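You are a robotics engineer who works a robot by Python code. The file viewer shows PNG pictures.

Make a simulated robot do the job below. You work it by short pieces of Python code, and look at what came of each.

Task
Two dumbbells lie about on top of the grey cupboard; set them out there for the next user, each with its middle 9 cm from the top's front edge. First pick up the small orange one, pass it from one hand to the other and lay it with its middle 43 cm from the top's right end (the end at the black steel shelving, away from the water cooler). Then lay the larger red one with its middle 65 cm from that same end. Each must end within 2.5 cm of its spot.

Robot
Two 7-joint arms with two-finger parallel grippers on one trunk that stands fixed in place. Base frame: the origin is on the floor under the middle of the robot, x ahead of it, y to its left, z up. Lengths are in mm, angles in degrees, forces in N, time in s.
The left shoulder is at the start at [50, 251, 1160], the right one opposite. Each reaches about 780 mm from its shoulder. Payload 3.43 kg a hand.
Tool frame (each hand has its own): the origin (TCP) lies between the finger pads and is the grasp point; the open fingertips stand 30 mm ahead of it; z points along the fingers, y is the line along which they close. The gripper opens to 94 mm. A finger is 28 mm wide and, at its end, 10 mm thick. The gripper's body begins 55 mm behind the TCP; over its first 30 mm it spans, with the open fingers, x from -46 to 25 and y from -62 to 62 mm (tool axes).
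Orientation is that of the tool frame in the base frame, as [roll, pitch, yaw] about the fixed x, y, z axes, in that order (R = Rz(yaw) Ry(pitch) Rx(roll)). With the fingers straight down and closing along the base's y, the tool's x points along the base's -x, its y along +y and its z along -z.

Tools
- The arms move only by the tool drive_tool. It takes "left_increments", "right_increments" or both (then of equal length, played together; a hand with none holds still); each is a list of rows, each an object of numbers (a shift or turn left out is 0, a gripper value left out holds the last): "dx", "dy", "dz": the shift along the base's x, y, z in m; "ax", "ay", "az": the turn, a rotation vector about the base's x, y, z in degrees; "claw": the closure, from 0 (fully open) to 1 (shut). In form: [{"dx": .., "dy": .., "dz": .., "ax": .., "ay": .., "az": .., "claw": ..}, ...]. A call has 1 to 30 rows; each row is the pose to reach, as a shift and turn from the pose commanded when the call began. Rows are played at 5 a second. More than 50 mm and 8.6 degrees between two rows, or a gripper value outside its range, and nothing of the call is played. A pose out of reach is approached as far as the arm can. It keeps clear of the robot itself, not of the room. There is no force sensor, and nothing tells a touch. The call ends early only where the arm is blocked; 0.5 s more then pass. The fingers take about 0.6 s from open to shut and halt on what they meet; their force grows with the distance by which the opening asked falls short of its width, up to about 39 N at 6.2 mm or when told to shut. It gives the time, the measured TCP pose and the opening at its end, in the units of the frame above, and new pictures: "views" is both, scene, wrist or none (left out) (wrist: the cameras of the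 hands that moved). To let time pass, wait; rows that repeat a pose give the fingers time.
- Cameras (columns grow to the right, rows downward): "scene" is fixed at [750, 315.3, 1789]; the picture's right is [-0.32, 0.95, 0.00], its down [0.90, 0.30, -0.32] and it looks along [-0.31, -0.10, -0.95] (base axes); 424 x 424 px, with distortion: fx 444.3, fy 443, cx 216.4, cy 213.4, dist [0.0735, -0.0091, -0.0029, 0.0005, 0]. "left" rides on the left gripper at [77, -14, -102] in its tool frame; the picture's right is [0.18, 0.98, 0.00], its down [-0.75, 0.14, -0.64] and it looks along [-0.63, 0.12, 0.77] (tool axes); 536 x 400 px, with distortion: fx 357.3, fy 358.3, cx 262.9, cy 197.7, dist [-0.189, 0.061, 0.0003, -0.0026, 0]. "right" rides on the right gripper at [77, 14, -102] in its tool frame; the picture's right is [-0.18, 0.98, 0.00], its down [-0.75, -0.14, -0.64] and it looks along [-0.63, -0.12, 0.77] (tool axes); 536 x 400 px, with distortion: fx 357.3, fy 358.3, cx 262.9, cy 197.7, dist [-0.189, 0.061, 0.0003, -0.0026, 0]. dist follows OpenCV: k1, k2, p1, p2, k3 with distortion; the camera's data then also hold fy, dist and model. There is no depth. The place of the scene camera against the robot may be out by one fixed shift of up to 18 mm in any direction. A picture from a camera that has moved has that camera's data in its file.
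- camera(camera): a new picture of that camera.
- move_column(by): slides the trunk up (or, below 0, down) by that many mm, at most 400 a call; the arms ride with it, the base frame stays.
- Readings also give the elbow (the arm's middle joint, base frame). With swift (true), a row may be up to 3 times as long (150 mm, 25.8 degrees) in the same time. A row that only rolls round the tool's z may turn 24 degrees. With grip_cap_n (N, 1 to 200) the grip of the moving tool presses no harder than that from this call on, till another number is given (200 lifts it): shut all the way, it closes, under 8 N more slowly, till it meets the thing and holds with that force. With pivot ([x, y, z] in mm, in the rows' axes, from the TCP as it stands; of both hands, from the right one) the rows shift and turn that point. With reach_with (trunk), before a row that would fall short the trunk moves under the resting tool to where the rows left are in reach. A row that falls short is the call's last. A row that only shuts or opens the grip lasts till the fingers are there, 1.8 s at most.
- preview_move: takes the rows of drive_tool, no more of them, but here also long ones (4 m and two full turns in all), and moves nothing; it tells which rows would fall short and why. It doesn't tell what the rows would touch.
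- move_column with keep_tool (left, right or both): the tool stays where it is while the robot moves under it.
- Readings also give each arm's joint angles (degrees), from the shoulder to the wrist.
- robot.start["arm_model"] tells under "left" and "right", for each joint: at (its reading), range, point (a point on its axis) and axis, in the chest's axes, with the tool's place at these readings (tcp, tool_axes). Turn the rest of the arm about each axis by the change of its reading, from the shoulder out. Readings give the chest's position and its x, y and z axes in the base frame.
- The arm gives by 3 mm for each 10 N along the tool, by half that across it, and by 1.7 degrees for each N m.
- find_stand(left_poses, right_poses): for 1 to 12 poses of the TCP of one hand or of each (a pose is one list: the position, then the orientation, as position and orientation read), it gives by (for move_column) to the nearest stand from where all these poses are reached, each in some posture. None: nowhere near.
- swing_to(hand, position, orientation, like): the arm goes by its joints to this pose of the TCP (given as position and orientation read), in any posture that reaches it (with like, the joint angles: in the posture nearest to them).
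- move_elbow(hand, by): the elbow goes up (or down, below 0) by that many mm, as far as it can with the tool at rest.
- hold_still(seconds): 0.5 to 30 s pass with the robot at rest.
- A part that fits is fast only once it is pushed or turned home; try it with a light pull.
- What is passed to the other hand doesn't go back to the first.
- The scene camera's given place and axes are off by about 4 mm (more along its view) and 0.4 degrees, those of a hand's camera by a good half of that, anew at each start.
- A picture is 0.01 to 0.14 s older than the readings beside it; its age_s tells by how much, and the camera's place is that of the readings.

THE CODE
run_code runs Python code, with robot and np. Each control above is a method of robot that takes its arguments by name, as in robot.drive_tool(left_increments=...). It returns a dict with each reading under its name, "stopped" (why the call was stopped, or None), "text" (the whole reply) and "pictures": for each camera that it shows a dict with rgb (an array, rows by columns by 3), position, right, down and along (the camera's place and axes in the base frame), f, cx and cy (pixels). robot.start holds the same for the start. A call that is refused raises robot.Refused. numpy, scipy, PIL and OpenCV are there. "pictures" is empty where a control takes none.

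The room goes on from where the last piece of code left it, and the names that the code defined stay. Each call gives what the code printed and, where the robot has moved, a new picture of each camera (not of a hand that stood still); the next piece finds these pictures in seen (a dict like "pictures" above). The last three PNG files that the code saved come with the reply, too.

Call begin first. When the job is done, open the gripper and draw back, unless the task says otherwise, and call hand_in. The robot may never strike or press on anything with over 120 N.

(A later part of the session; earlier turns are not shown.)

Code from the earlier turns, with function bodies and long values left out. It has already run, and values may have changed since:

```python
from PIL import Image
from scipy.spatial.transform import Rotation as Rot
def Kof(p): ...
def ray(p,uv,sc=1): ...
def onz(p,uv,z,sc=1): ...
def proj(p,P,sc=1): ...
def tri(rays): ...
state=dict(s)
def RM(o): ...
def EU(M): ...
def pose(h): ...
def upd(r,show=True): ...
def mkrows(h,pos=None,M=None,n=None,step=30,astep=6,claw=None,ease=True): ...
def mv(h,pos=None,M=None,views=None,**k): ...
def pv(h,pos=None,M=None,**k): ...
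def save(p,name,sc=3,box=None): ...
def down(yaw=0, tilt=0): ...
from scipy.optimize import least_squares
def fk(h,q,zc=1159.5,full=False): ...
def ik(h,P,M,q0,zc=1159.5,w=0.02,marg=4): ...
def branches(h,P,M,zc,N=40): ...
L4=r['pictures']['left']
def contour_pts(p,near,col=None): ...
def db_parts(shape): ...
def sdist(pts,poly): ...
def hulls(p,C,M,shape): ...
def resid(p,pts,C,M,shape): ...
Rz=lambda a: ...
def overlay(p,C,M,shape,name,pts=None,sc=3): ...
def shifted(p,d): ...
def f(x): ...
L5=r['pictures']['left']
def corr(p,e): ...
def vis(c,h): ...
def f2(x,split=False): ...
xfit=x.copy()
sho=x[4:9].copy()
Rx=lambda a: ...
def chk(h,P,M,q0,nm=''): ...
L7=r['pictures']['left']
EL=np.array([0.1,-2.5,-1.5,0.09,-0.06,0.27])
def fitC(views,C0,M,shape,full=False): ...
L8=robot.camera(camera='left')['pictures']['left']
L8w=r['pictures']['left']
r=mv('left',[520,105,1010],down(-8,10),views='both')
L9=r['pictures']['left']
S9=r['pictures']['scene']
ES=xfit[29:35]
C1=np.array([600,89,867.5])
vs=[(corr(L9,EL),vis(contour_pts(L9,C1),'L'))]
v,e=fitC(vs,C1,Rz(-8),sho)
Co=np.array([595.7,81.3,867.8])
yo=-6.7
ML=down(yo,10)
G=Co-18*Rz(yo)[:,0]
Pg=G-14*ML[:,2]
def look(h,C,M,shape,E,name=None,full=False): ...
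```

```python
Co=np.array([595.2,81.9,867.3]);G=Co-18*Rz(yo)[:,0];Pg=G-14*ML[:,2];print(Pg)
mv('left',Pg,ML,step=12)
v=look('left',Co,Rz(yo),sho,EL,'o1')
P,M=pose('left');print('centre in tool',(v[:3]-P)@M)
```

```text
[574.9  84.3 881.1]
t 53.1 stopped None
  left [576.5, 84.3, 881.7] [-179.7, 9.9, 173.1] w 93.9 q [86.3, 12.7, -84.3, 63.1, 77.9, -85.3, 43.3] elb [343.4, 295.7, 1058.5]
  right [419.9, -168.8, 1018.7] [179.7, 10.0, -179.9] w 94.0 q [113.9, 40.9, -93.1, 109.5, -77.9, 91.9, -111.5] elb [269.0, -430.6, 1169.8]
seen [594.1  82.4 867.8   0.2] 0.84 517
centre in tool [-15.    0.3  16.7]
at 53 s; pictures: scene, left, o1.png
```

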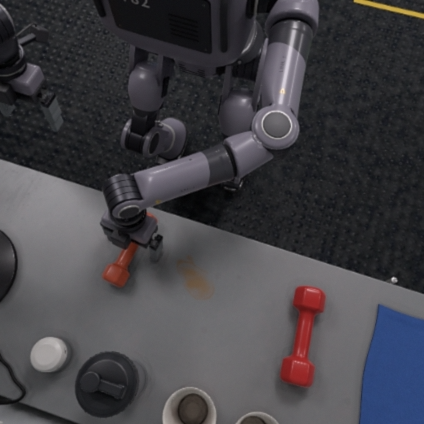

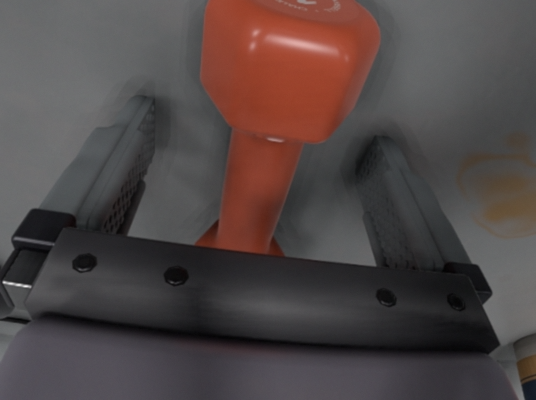

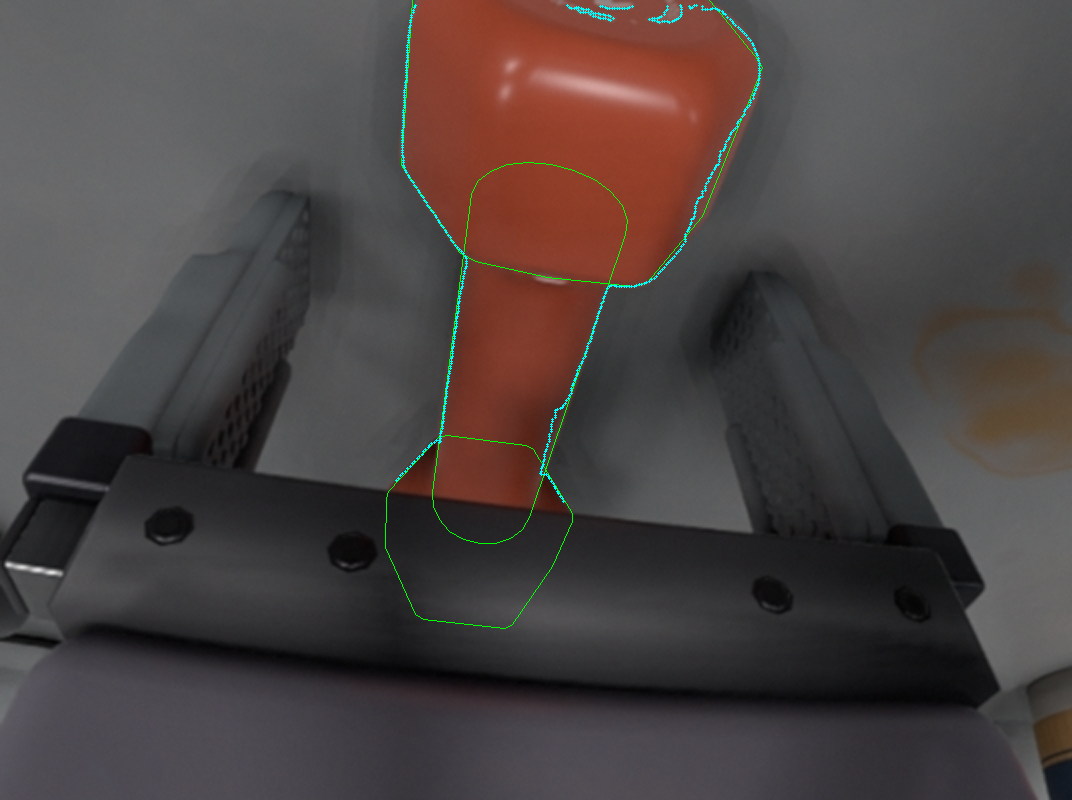

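```python
mv('left',Pg+np.array([-1.8,0.3,0.3]),ML,n=2)
def grip(h,c,n=4,views=None):
    a={h+'_increments':[{'claw':c}]*n}
    if views:a['views']=views
    return upd(robot.drive_tool(**a))
grip('left',0.55,2);grip('left',1.0,5)
v=look('left',Co,Rz(yo),sho,EL)
Pc,Mc=pose('left');Cin=(v[:3]-Pc)@Mc;Min=Mc.T@Rz(yo+v[3]);print(Cin)
Lg=robot.camera(camera='left')['pictures']['left'];save(Lg,'Lg',2)
mv('left',Pc+[0,0,35],ML,step=12)
P,M=pose('left');v=look('left',P+M@Cin,M@Min,sho,EL,'o1',True);print((v[:3]-P)@M)
```

```text
t 53.8 stopped None
  left [573.7, 84.6, 882.7] [-179.9, 10.1, 173.3] w 93.8 q [86.2, 13.2, -84.4, 64.5, 77.6, -85.4, 44.4] elb [346.3, 298.8, 1055.3]
  right [419.8, -168.8, 1018.7] [179.7, 10.0, -179.9] w 94.0 q [113.9, 40.9, -93.1, 109.5, -77.9, 91.9, -111.5] elb [269.0, -430.6, 1169.8]
t 55.2 stopped None
  left [573.2, 84.7, 882.6] [-179.9, 10.1, 173.6] w 42.8 q [86.2, 13.2, -84.4, 64.6, 77.5, -85.5, 44.8] elb [346.3, 298.8, 1055.3]
  right [419.7, -168.8, 1018.8] [179.7, 10.0, -179.9] w 94.0 q [113.9, 40.9, -93.1, 109.5, -77.9, 91.9, -111.5] elb [269.0, -430.6, 1169.8]
t 56.8 stopped None
  left [572.5, 84.1, 882.3] [180.0, 10.1, 173.5] w 28.9 q [86.2, 13.2, -84.4, 64.7, 77.5, -85.5, 44.8] elb [346.3, 298.8, 1055.3]
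  right [419.2, -168.4, 1019.9] [179.7, 10.0, -179.9] w 94.0 q [113.9, 40.9, -93.1, 109.5, -77.9, 91.9, -111.5] elb [269.0, -430.6, 1169.8]
seen [594.7  81.4 868.5  -0.2] 1.77 518
[-19.6  -0.2  17.5]
t 58.3 stopped None
  left [572.9, 85.7, 915.4] [179.9, 9.8, 173.5] w 28.7 q [89.1, 13.0, -83.3, 64.2, 79.4, -88.4, 44.2] elb [343.8, 296.6, 1076.3]
  right [419.7, -168.5, 1018.8] [179.7, 9.9, -179.9] w 94.0 q [113.6, 41.0, -93.5, 109.9, -78.3, 91.4, -111.4] elb [268.1, -435.1, 1174.9]
seen [ 645.6   81.6  871.7    9.3 -106.5   27.5] 5.36 192
[-64.2   4.1  55.5]
at 58 s; pictures: scene, left, Lg.png, o1.png
```

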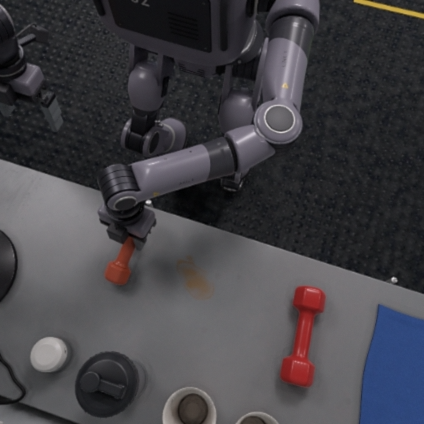

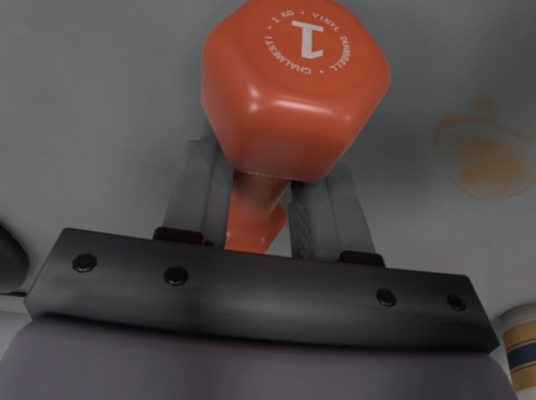

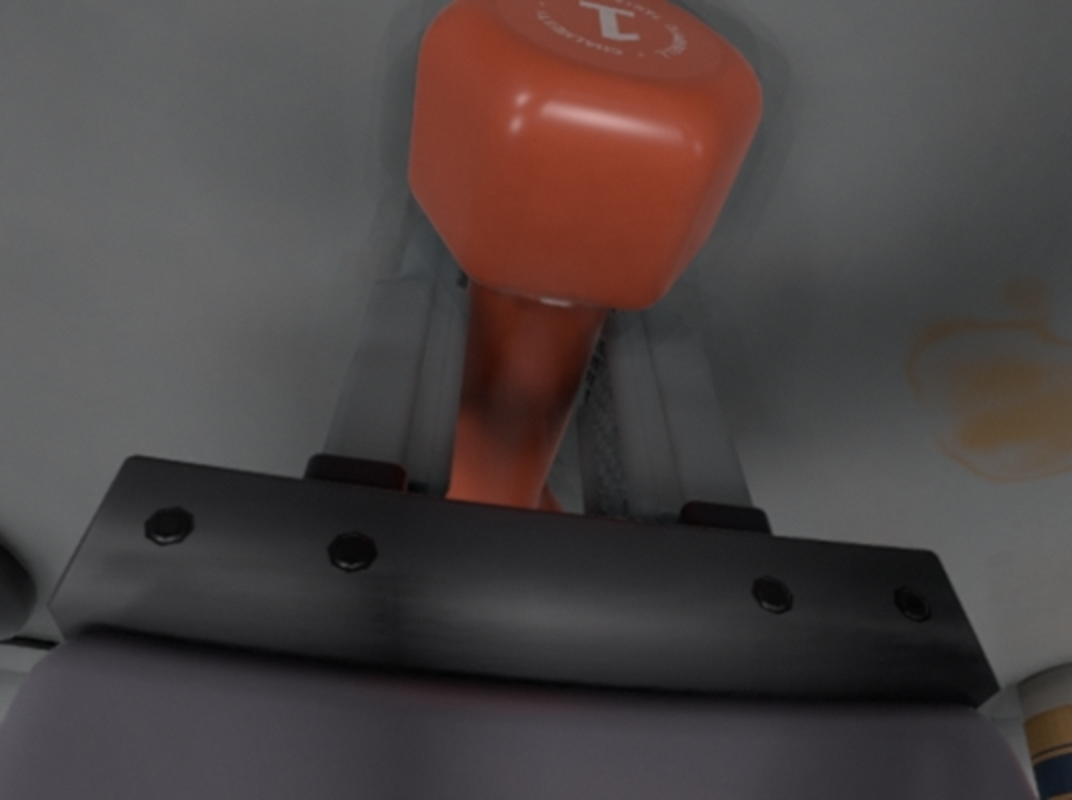

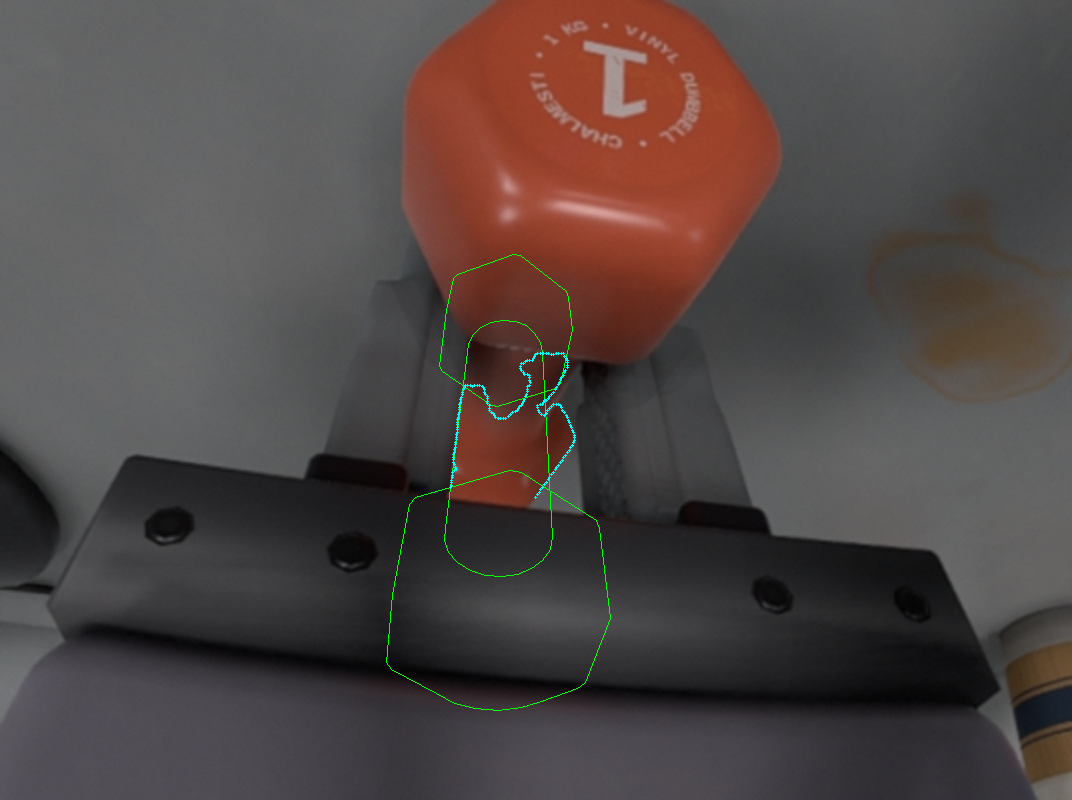

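```python
Lp=robot.camera(camera='left')['pictures']['left'];Pp,Mp=pose('left')
mv('left',Pc+[0,0,0.5],ML,step=6)
Lg2=robot.camera(camera='left')['pictures']['left'];save(Lg2,'Lg2',2)
def profile(p,C,M,pts):
    out=[]
    for u in pts:
        o,d=ray(p,u);a=M[:,0];n=np.cross(a,d);n/=np.linalg.norm(n)
        t=np.linalg.solve(np.c_[a,-d,n],o-C);out.append((t[0],t[2]))
    return np.array(out)
for p,C,y in[(L9,np.array([595.9,81.3,867.9]),-6.7),(L7,np.array([636,152,867.5]),-10.2),(L5,np.array([635,151,867.5]),-10.2)]:
    pr=profile(corr(p,EL),C,Rz(y),vis(contour_pts(p,C),'L'))
    line=[]
    for t in range(-44,45,4):
        k=abs(pr[:,0]-t)<2;a=pr[k&(pr[:,1]>0),1];b=pr[k&(pr[:,1]<0),1]
        line.append((t,round(float(a.min()-b.max()),1) if len(a) and len(b) else None))
    print(line)
```

```text
t 60.4 stopped None
  left [572.6, 82.4, 886.5] [179.9, 11.5, 173.1] w 26.2 q [86.0, 13.8, -84.3, 66.4, 76.4, -84.8, 45.6] elb [345.9, 303.1, 1063.3]
  right [420.1, -168.4, 1019.4] [179.7, 10.0, -179.9] w 94.0 q [113.6, 41.0, -93.5, 109.9, -78.4, 91.4, -111.4] elb [268.1, -435.1, 1174.9]
[(-44, 36.9), (-40, 29.2), (-36, 25.6), (-32, 25.9), (-28, 25.9), (-24, 26.1), (-20, 26.1), (-16, 26.3), (-12, 26.4), (-8, 26.3), (-4, 26.5), (0, 26.6), (4, 26.7), (8, 26.6), (12, 26.4), (16, 26.3), (20, 26.3), (24, 26.3), (28, 26.1), (32, 26.5), (36, 28.3), (40, 36.3), (44, 42.1)]
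[(-44, 34.3), (-40, 27.0), (-36, 25.8), (-32, 25.9), (-28, 26.0), (-24, 26.2), (-20, 26.2), (-16, 26.4), (-12, 26.4), (-8, 26.5), (-4, 26.6), (0, 26.6), (4, 26.6), (8, 26.6), (12, 26.5), (16, 26.6), (20, 26.4), (24, 26.3), (28, 26.3), (32, 26.5), (36, 28.1), (40, 35.9), (44, 42.5)]
[(-44, 35.9), (-40, 26.5), (-36, 25.9), (-32, 25.7), (-28, 25.7), (-24, 25.9), (-20, 26.0), (-16, 26.0), (-12, 26.2), (-8, 26.1), (-4, 26.3), (0, 26.7), (4, 26.3), (8, 26.1), (12, 26.1), (16, 25.9), (20, 25.8), (24, 26.2), (28, 26.1), (32, 26.5), (36, 26.9), (40, None), (44, None)]
at 60 s; pictures: scene, left, Lg2.png
```

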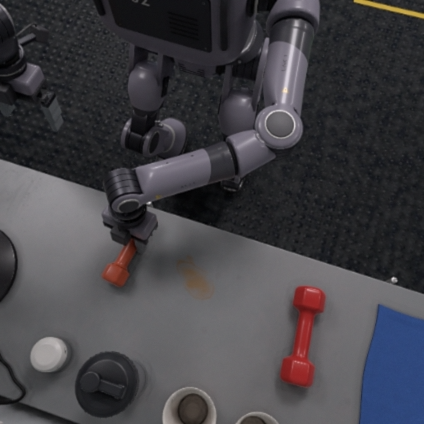

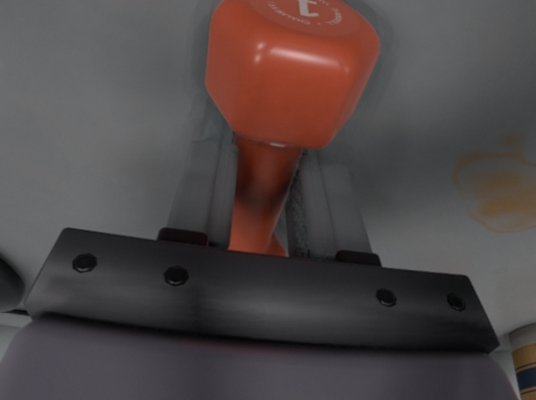

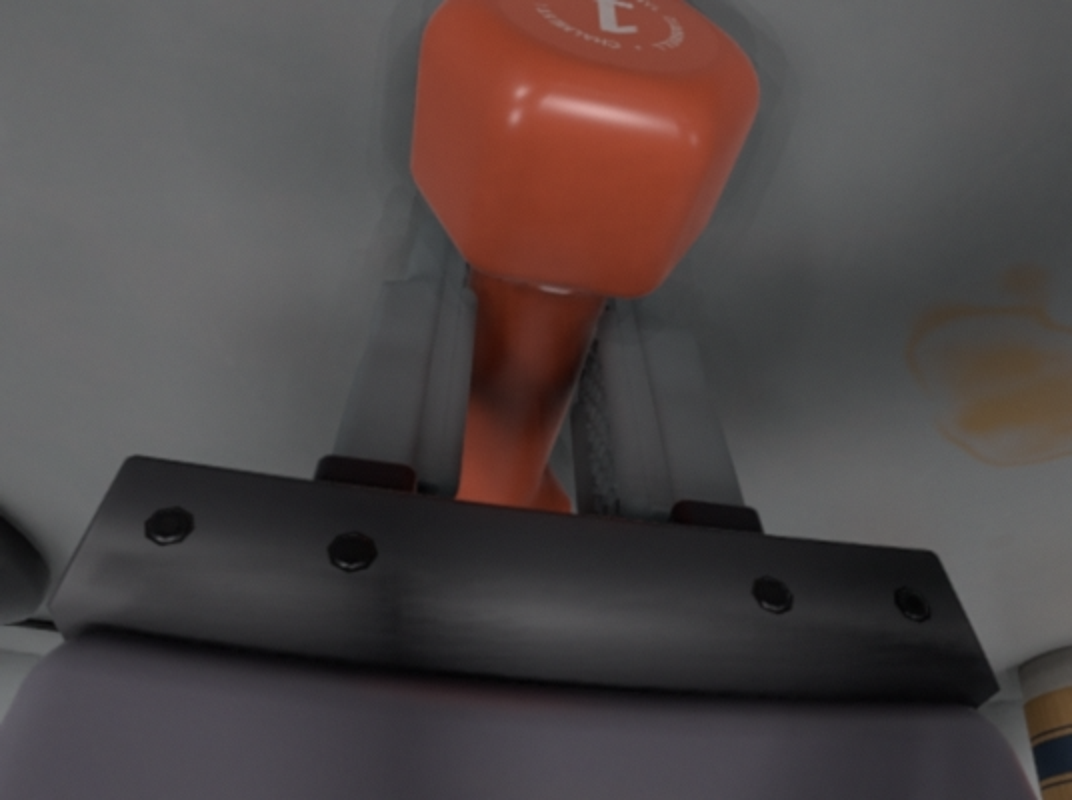

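```python
upd(robot.drive_tool(left_increments=[{'dz':0.001},{'dz':0.002},{'dz':0.002,'claw':0.68},{'dz':0.002,'claw':0.6},{'dz':0.002,'claw':0.4},{'dz':0.002,'claw':0.0},{'dz':0.002},{'dz':0.002}]))
P,M=pose('left')
mv('left',P-55*ML[:,2],ML,step=15);upd(robot.hold_still(seconds=0.6),False)
EL=np.array([0.1,-1.7,-0.7,0.05,-0.06,0.27]);ER=np.array([0,-1.5,-0.8,0,-0.1,0.08])
v=look('left',Co,Rz(yo),sho,EL,'o1')
```

```text
t 62.5 stopped None
  left [571.4, 84.0, 885.2] [-180.0, 10.2, 172.9] w 93.4 q [85.8, 13.3, -84.1, 65.2, 77.1, -85.4, 44.5] elb [345.1, 301.9, 1060.0]
  right [420.3, -168.6, 1019.4] [179.7, 10.0, -179.9] w 94.0 q [113.6, 41.0, -93.5, 109.9, -78.3, 91.4, -111.4] elb [268.1, -435.1, 1174.9]
t 64.2 stopped None
  left [563.7, 84.6, 940.8] [-179.7, 9.9, 173.4] w 93.4 q [92.1, 14.1, -83.0, 67.0, 82.0, -90.5, 45.8] elb [341.2, 304.5, 1089.8]
  right [419.0, -169.2, 1019.7] [179.7, 10.0, -179.8] w 94.0 q [113.5, 40.9, -92.6, 109.6, -78.2, 92.2, -111.5] elb [267.6, -429.7, 1172.1]
seen [595.8  81.3 868.1  -0.5] 0.33 427
at 65 s; pictures: scene, left, o1.png
```

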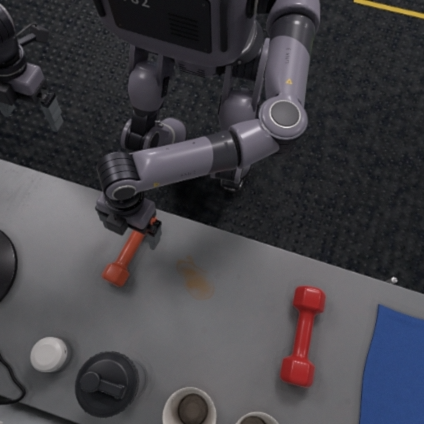

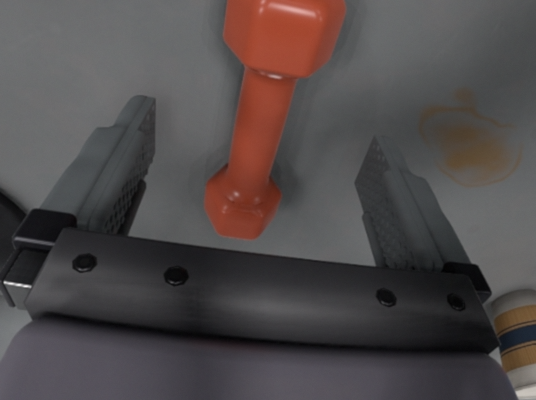

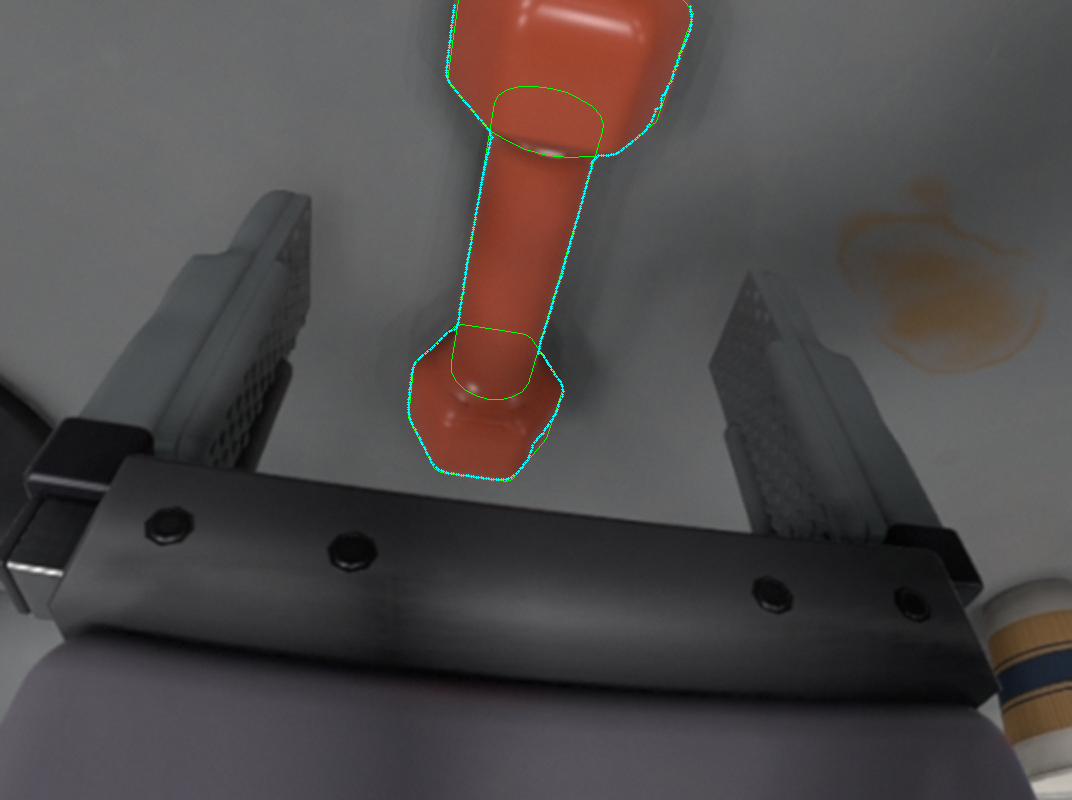

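```python
Co=np.array([595.8,81.3,868.0]);yo=-7.2
ML=down(yo,10);G=Co-16*Rz(yo)[:,0];Pg=G-13*ML[:,2];print(Pg)
mv('left',Pg,ML,step=12);upd(robot.hold_still(seconds=0.5))
def trim(h,P,M,tol=0.7,it=3):
    for i in range(it):
        p,m=pose(h)
        if np.linalg.norm(p-P)<tol and Rot.from_matrix(m@M.T).magnitude()<np.radians(0.4):break
        rows=mkrows(h,P,M,n=2);upd(robot.drive_tool(**{h+'_increments':rows+rows[-1:]*2}),False)
    p,m=pose(h);print('trim',p,EU(m))
trim('left',Pg,ML)
v=look('left',Co,Rz(yo),sho,EL)
P,M=pose('left');print('centre in tool',(v[:3]-P)@M)
grip('left',0.6,2);grip('left',1.0,5)
Pc,Mc=pose('left');Lg=robot.camera(camera='left')['pictures']['left'];save(Lg,'Lg',2)
```

```text
[577.7  83.6 880.8]
t 66.6 stopped None
  left [574.7, 83.9, 882.1] [179.7, 10.1, 172.7] w 93.3 q [86.4, 12.4, -85.0, 63.1, 77.7, -85.1, 43.4] elb [343.3, 293.5, 1060.3]
  right [420.3, -169.2, 1019.9] [179.8, 10.0, -179.9] w 94.0 q [113.5, 40.9, -92.7, 109.6, -78.2, 92.1, -111.4] elb [267.6, -429.7, 1172.1]
t 67.1 stopped None
  left [574.8, 83.9, 882.0] [179.8, 10.1, 172.7] w 93.3 q [86.4, 12.4, -84.9, 63.1, 77.8, -85.0, 43.3] elb [342.2, 296.0, 1061.0]
  right [420.3, -169.2, 1019.7] [179.8, 10.0, -179.9] w 94.0 q [113.4, 40.9, -92.7, 109.6, -78.2, 92.1, -111.4] elb [267.6, -429.7, 1172.1]
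trim [578.   82.5 882.5] [-179.9   10.   172.9]
seen [596.   81.5 868.8   0.4] 0.72 456
centre in tool [-15.4   1.2  16.6]
t 71.2 stopped None
  left [579.8, 87.7, 881.6] [179.9, 10.4, 172.9] w 37.3 q [86.2, 12.6, -84.6, 62.4, 77.6, -84.7, 42.6] elb [344.9, 296.5, 1058.7]
  right [418.6, -169.2, 1020.2] [179.8, 10.0, -179.9] w 94.0 q [113.5, 40.9, -92.7, 109.6, -78.2, 92.1, -111.4] elb [267.6, -429.7, 1172.1]
t 72.8 stopped None
  left [579.3, 87.1, 882.7] [179.8, 10.3, 172.9] w 29.3 q [86.3, 12.3, -84.6, 62.1, 77.6, -84.9, 42.6] elb [344.0, 294.3, 1060.4]
  right [418.4, -169.1, 1020.3] [179.8, 10.0, -179.9] w 94.0 q [113.5, 40.9, -92.7, 109.6, -78.2, 92.1, -111.4] elb [267.6, -429.7, 1172.1]
at 73 s; pictures: scene, left, Lg.png
```

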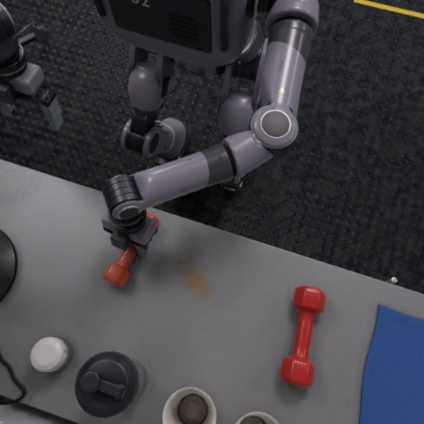

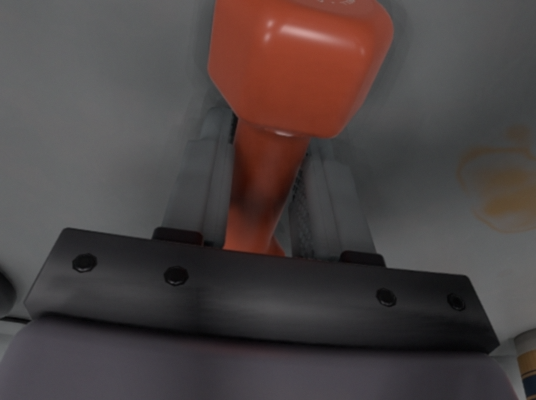

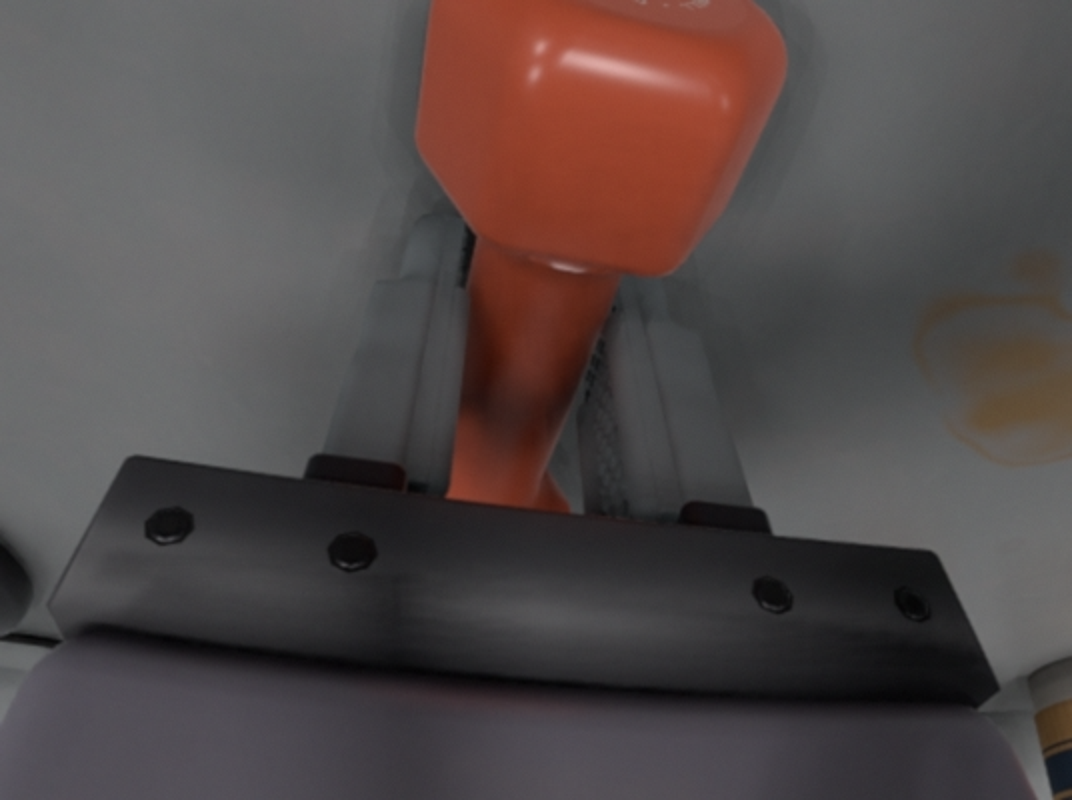

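```python
upd(robot.drive_tool(left_increments=[{'dz':0.002},{'dz':0.004,'claw':0.65},{'dz':0.004,'claw':0.6},{'dz':0.005,'claw':0.4},{'dz':0.005,'claw':0.3},{'dz':0.005}]))
for i in range(3):
    upd(robot.drive_tool(left_increments=[{'dz':0.003}]*4),False);print(pose('left')[0],state['left_orientation'])
v=look('left',Co,Rz(yo),sho,EL,'o1')
```

```text
t 74.5 stopped None
  left [579.0, 86.1, 881.5] [179.9, 10.3, 172.9] w 65.6 q [86.3, 12.4, -84.6, 62.5, 77.6, -84.9, 42.8] elb [343.0, 296.0, 1058.2]
  right [419.5, -169.3, 1020.7] [179.8, 10.0, -179.9] w 94.0 q [113.5, 40.9, -92.7, 109.6, -78.2, 92.1, -111.4] elb [267.6, -429.7, 1172.1]
[580.   85.1 884.2] [179.9, 10.3, 172.9]
[578.1  85.2 887.4] [179.9, 10.3, 172.9]
[577.9  84.7 890.4] [179.9, 10.3, 172.9]
seen [595.6  82.6 868.9  -1.1] 0.86 430
at 77 s; pictures: scene, left, o1.png
```

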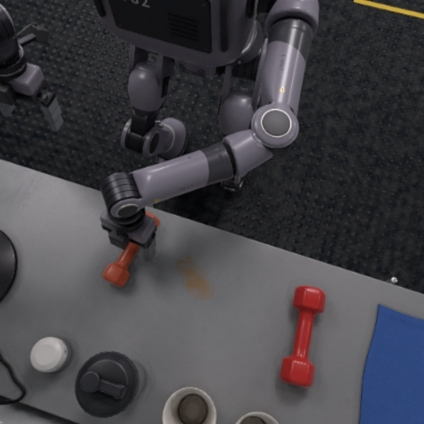

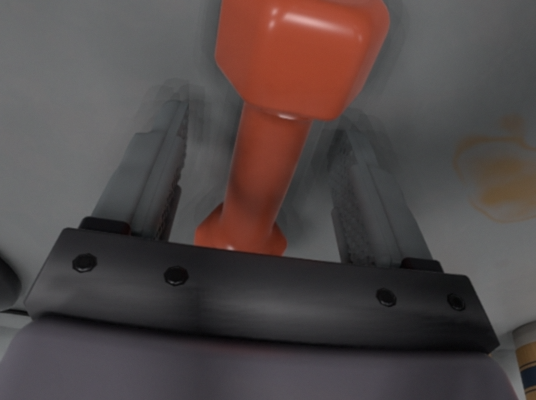

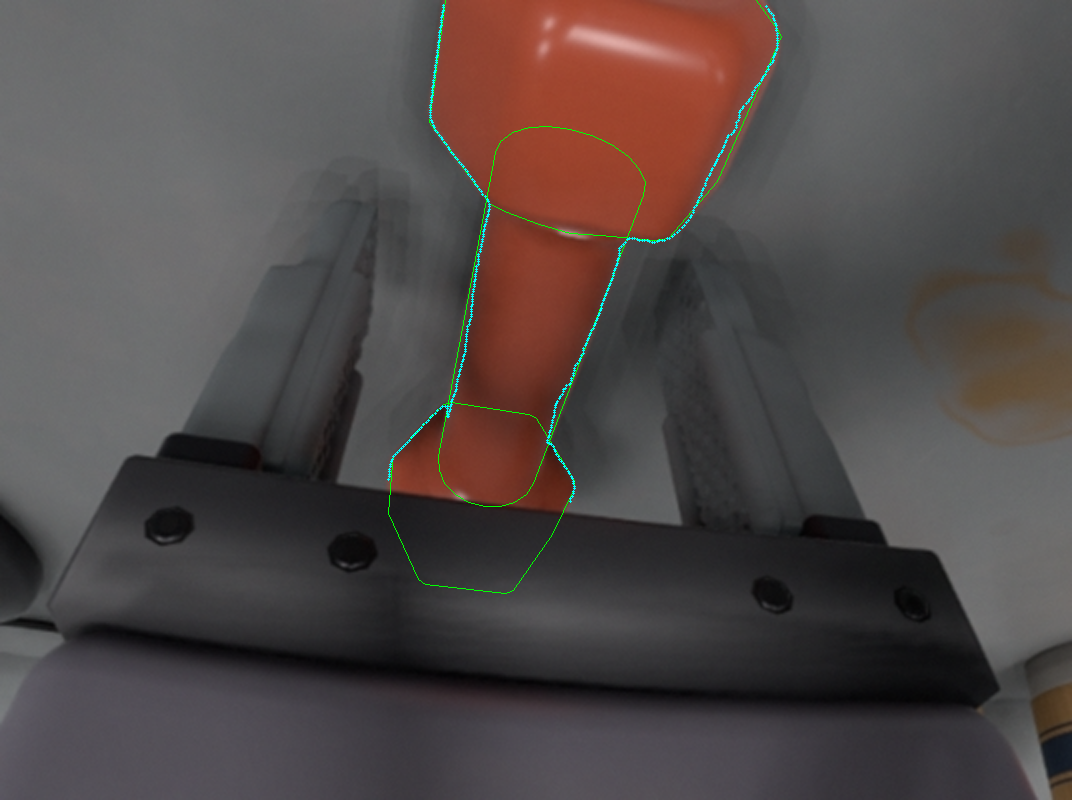

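```python
def f3(y):
    x=np.r_[850,y];return f2(x)
ft=least_squares(f3,xfit[1:],loss='cauchy',f_scale=0.6,max_nfev=25,x_scale=np.r_[np.ones(16),[1,1,1,.2,.2,.2]*3,1,1,1]);x=np.r_[850,ft.x]
np.set_printoptions(precision=2)
print(ft.status,'zt',x[0],'or',x[1:9],'red',x[9:17]);print(x[17:23],x[23:29],x[29:35],x[35:])
o=f2(x,True);print([round(float(np.median(abs(a))/.4),2) for a in o[:-3]]);print(o[-3],o[-2])
np.set_printoptions(precision=1)
for E in (np.zeros(6),EL,x[17:23]):
    v=look('left',Co,Rz(yo),x[4:9],E);P,M=pose('left');print((v[:3]-P)@M)
```

```text
2 zt 850.0 or [633.78 151.   -10.15  83.19  44.2   22.27  13.27   5.86] red [649.29 470.98   4.92  94.46  45.1   27.39  14.52   8.39]
[ 0.07 -0.25 -6.16  0.06 -0.06  0.24] [ 0.16 -1.   -6.82  0.01 -0.2   0.05] [ 7.09  9.24 -2.27 -0.15  0.13  0.01] [ 487.4  -397.88    1.46]
[0.39, 0.43, 0.31, 0.75, 0.45, 0.4, 0.23, 0.34, 0.26, 0.48, 0.45, 0.14]
[ 0.25  0.5  -0.77  0.3   0.63 -0.68 -0.2  -0.06] [ 0.35  0.24  0.81 -2.07 -1.46  0.19 -0.13  0.29 -0.22  0.64 -1.84  0.69
  0.02 -2.86 -0.09 -0.63 -0.1  -0.54 -1.78 -0.    3.16]
seen [597.1  82.8 870.   -0.9] 0.84 430
[-15.3   0.4  23.5]
seen [595.4  82.6 869.   -1.1] 0.82 429
[-13.5   0.   24.2]
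seen [592.1  82.5 873.6  -1.1] 0.89 433
[-11.1  -0.4  19.1]
at 77 s; pictures: none, as the robot has not moved
```

```python
xf=x.copy();EL,ER,ES=x[17:23].copy(),x[23:29].copy(),x[29:35].copy();sho=x[4:9].copy();shr=x[12:17].copy()
Co=np.array([592.8,82.5,872.3]);yo=-8.2
ML=down(yo,10);G=Co-16*Rz(yo)[:,0];Pg=G-12.5*ML[:,2];print(Pg)
rows=mkrows('left',Pg,ML,n=4);upd(robot.drive_tool(left_increments=rows+rows[-1:]*2))
for c in (0.62,0.68,1.0,1.0):
    upd(robot.drive_tool(left_increments=[{'claw':c}]*2),False);print(c,state['left_position'],state['left_grip_width'])
Pc,Mc=pose('left');Lg=robot.camera(camera='left')['pictures']['left'];save(Lg,'Lg',2)
```

```text
[574.8  85.1 884.6]
t 78.5 stopped None
  left [576.0, 86.0, 885.6] [-179.9, 9.8, 171.7] w 65.8 q [86.2, 12.9, -84.1, 63.4, 78.0, -85.5, 41.8] elb [342.3, 297.3, 1058.2]
  right [419.5, -169.4, 1020.6] [179.7, 10.0, -179.9] w 94.0 q [113.5, 40.9, -92.7, 109.6, -78.2, 92.1, -111.4] elb [267.6, -429.7, 1172.1]
0.62 [576.1, 86.0, 885.7] 35.7
0.68 [576.1, 86.1, 885.7] 29.7
1.0 [576.1, 86.2, 886.0] 26.8
1.0 [576.1, 86.2, 886.0] 26.8
at 82 s; pictures: scene, left, Lg.png
```

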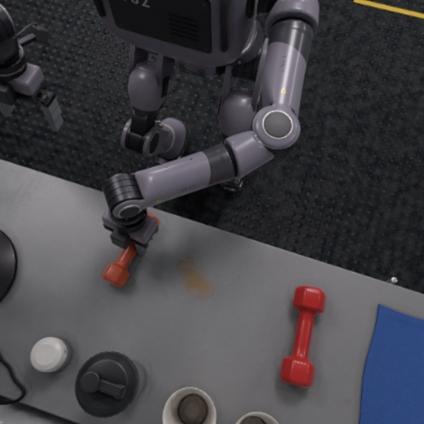

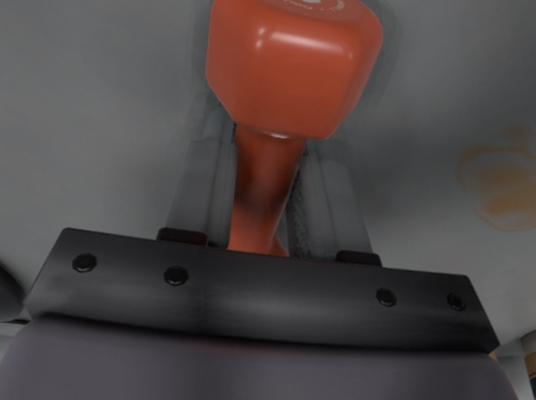

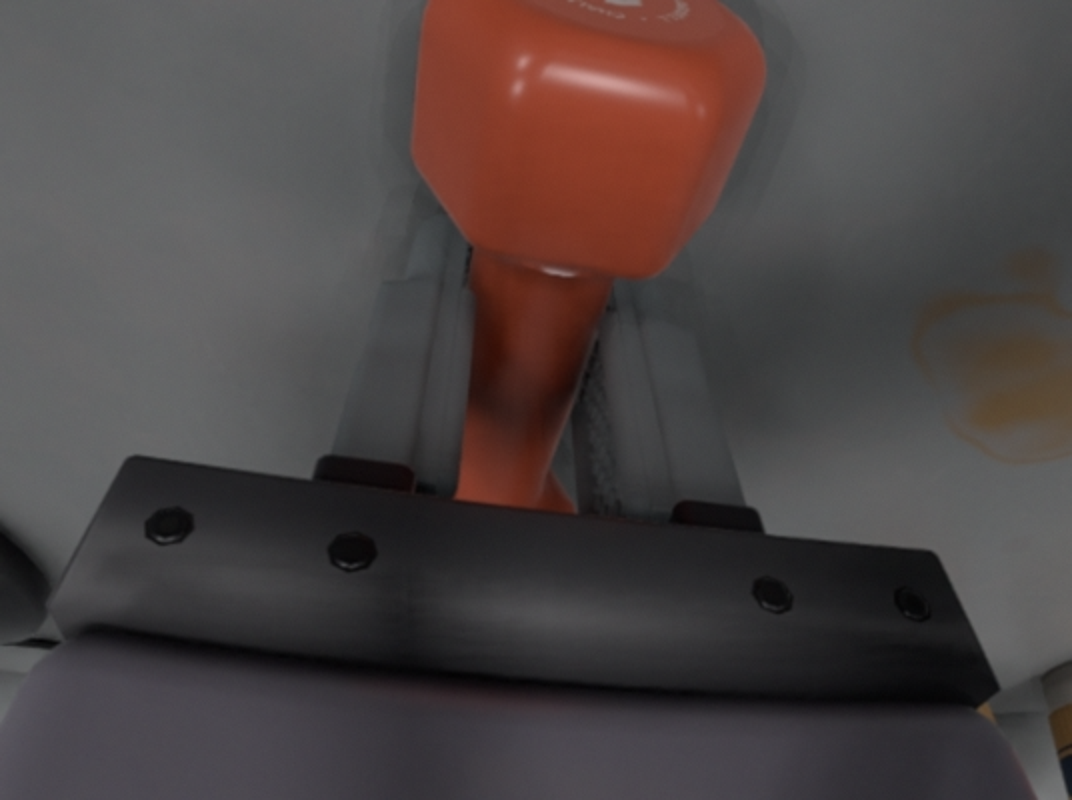

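```python
mv('left',Pc+[0,0,25],Mc,step=7);upd(robot.hold_still(seconds=1.0))
Lh=robot.camera(camera='left')['pictures']['left']
Image.fromarray(np.hstack([Lg['rgb'][:300,130:430],Lh['rgb'][:300,130:430]])).resize((1500,750),Image.BICUBIC).save('cmp.png')
```

```text
t 83.6 stopped None
  left [576.2, 86.0, 909.8] [-180.0, 9.5, 171.6] w 26.7 q [87.9, 12.8, -83.1, 63.2, 78.8, -87.6, 41.6] elb [340.9, 298.5, 1076.2]
  right [420.3, -169.0, 1019.1] [179.7, 9.9, -179.9] w 94.0 q [112.8, 41.1, -93.2, 110.3, -79.0, 91.4, -111.1] elb [269.2, -431.5, 1173.6]
t 84.6 stopped None
  left [576.2, 86.1, 909.8] [-180.0, 9.5, 171.7] w 26.7 q [87.9, 12.8, -83.1, 63.2, 78.8, -87.6, 41.6] elb [342.1, 299.6, 1073.7]
  right [420.3, -168.9, 1019.0] [179.8, 9.9, -179.9] w 94.0 q [112.8, 41.1, -93.2, 110.3, -79.0, 91.3, -111.1] elb [269.2, -431.5, 1173.6]
at 85 s; pictures: scene, left, cmp.png
```

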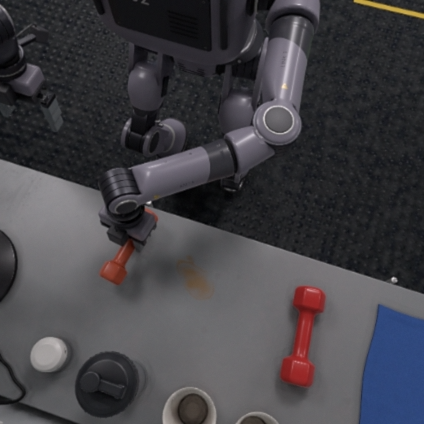

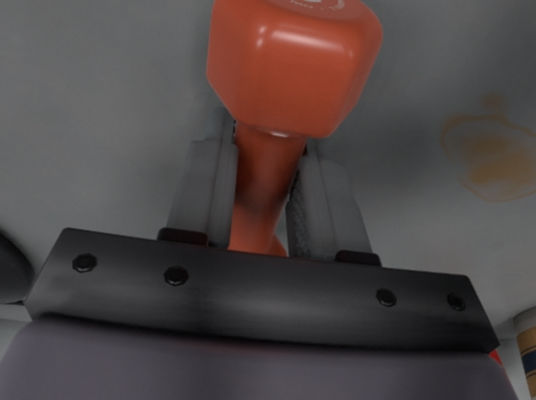

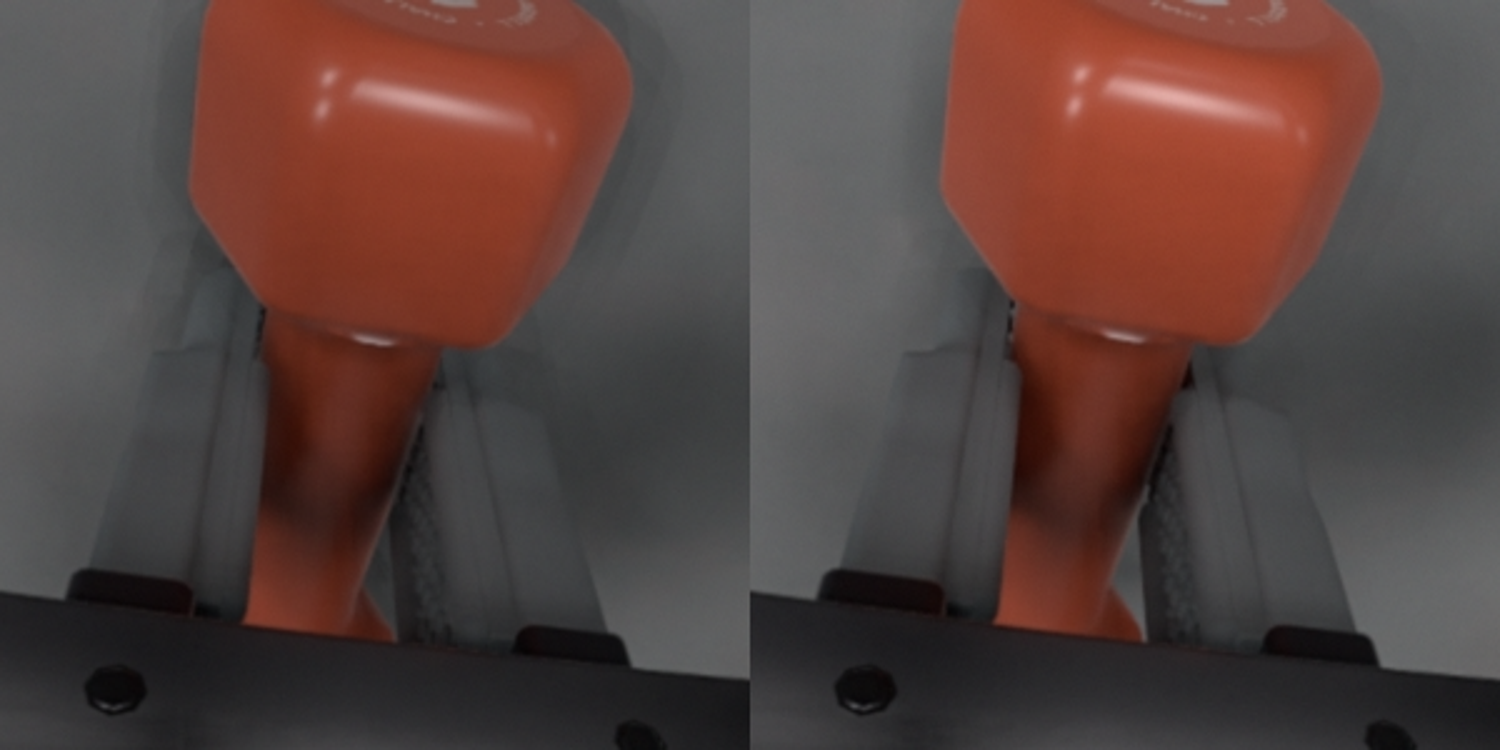

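```python
Cin=(Co-Pc)@Mc;Min=Mc.T@Rz(yo);print(Cin,EU(Min))
mv('left',[560,120,1000],Mc,step=18)
zc=state['chest position'][2]
ql=np.array(state['left_joint angles']);qr=np.array(state['right_joint angles'])
Ry=lambda a:Rot.from_euler('y',a,degrees=True).as_matrix()
flip=np.diag([1.,-1,-1])
for phi in (-30,0,30,60):
  for psi in (0,15):
    MH=Rz(psi)@Ry(phi)@Rx(-90)@down();print(phi,psi,'camdir',MH[:,0])
    chk('left',[530,130,1020],MH,ql,' L');chk('right',np.array([530,130,1020])+MH@[-32,0,32],MH@flip,qr,' R')
pv('left',[530,130,1020],Rx(-90)@down())
pv('right',[530,-20,1020],Rx(90)@down())
```

```text
[-14.5  -1.2  16.4] [-179.8   -9.8  179.9]
t 86.7 stopped None
  left [559.4, 120.2, 997.7] [-180.0, 9.8, 171.5] w 26.7 q [95.0, 18.9, -77.6, 69.4, 82.9, -97.3, 41.3] elb [335.1, 326.6, 1115.3]
  right [420.2, -168.9, 1018.9] [179.8, 9.9, -179.9] w 94.0 q [112.7, 41.1, -93.2, 110.3, -79.1, 91.3, -111.1] elb [269.2, -431.5, 1173.6]
-30 0 camdir [-0.9  0.  -0.5]
 L [ 48.3  25.5 -22.1  75.1 121.1 -77.5  -5.1] 0.01 elb [265.8 372.3 916.2] wr [ 530.  320. 1020.]
 R [  55.8   -3.5  -28.5   68.7  -89.9   60.2 -168. ] 27.76 elb [ 305.3 -223.6  930.8] wr [ 529.8  -91.7 1055.6]
-30 15 camdir [-0.8 -0.2 -0.5]
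 L [ 39.2  27.8 -17.8  90.9 109.9 -61.3   4.9] 0.02 elb [233.5 384.2 889. ] wr [ 480.9  313.5 1020. ]
 R [  60.    -8.7  -21.9   59.2  -89.9   73.1 -168. ] 58.45 elb [ 313.5 -199.2  952.6] wr [ 553.   -87.  1068.3]
0 0 camdir [-1.  0.  0.]
 L [ 50.   28.7 -27.4  75.1 126.1 -74.5  22.9] 0.01 elb [265.1 385.6 925.8] wr [ 530.  320. 1020.]
 R [  66.1    3.6  -51.7   54.2  -50.6   53.2 -165. ] 0.03 elb [ 327.8 -254.2  973.4] wr [ 562.  -92. 1020.]
0 15 camdir [-1.  -0.3  0. ]
 L [ 40.8  31.6 -22.7  90.9 114.8 -57.5  33.1] 0.02 elb [232.8 400.  900.2] wr [ 480.9  313.5 1020. ]
 R [  68.8  -15.4   -8.8   30.2  -89.5   83.7 -168. ] 16.34 elb [ 324.2 -169.3  997.9] wr [ 597.7  -81.6 1026.8]
30 0 camdir [-0.9  0.   0.5]
 L [ 52.5  32.4 -34.4  75.1 132.5 -71.1  50. ] 0.01 elb [264.7 400.5 939.4] wr [ 530.  320. 1020.]
 R [  65.4    5.   -55.4   55.2  -46.4   51.4 -137.9] 0.02 elb [ 326.  -260.7  969.4] wr [ 557.7  -92.  1004. ]
30 15 camdir [-0.8 -0.2  0.5]
 L [ 44.   36.8 -30.4  90.9 122.6 -52.2  59.5] 0.02 elb [232.6 421.  919.3] wr [ 480.9  313.5 1020. ]
 R [  79.6  -13.8  -53.8    8.1  -39.2   83.2 -155. ] 5.66 elb [ 332.9 -164.7 1042.9] wr [ 606.2  -79.5 1005.1]
60 0 camdir [-0.5  0.   0.9]
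 L [ 56.2  36.2 -43.   75.1 140.3 -67.7  76.1] 0.02 elb [264.9 415.3 956.9] wr [ 530.  320. 1020.]
 R [  64.9    7.8  -60.3   59.4  -41.6   47.8 -109.8] 0.01 elb [ 323.8 -274.4  966. ] wr [546.  -92.  992.3]
60 15 camdir [-0.5 -0.1  0.9]
 L [ 49.7  42.8 -41.7  90.9 134.1 -46.2  83.2] 0.02 elb [233.4 443.4 947.4] wr [ 480.9  313.5 1020. ]
 R [  76.   -10.3  -56.3   16.6  -37.7   81.1 -123.8] 0.16 elb [ 334.3 -182.1 1023.4] wr [602.7 -80.4 992.3]
every row is in reach
every row is in reach
at 87 s; pictures: scene, left
```

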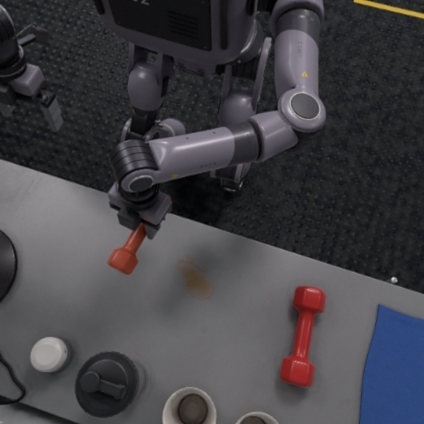

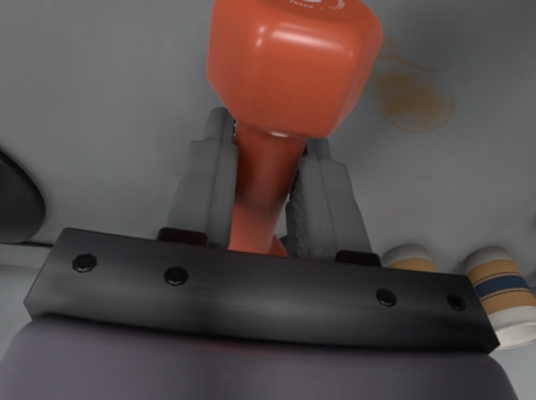

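```python
r=mv('right',[420,-100,1030],down(-15,40),views='wrist');R7=r['pictures']['right'];save(R7,'R7')
MH=Ry(20)@Rx(-90)@down();PH=np.array([520,150,1020.])
pv('left',PH,MH,astep=4.5)
r=mv('left',PH,MH,astep=4.5,views='both')
```

```text
t 88.9 stopped None
  left [559.5, 119.8, 997.4] [-179.6, 10.3, 171.7] w 26.7 q [94.8, 19.1, -77.6, 69.8, 82.8, -96.9, 41.5] elb [335.5, 330.3, 1110.8]
  right [419.0, -99.6, 1030.5] [179.9, 40.1, 164.6] w 94.0 q [118.4, 24.0, -97.8, 121.0, -103.4, 94.3, -69.9] elb [295.8, -353.4, 1212.3]
every row is in reach
t 95.0 stopped None
  left [520.3, 149.2, 1021.5] [-90.2, -19.7, 179.8] w 26.7 q [53.4, 37.9, -38.6, 77.1, 138.7, -70.1, 37.4] elb [253.2, 424.9, 949.8]
  right [419.4, -99.6, 1030.0] [179.9, 39.9, 164.6] w 94.0 q [118.3, 24.1, -97.8, 120.9, -103.4, 94.2, -70.0] elb [300.3, -354.3, 1213.1]
at 95 s; pictures: scene, right, left, R7.png
```

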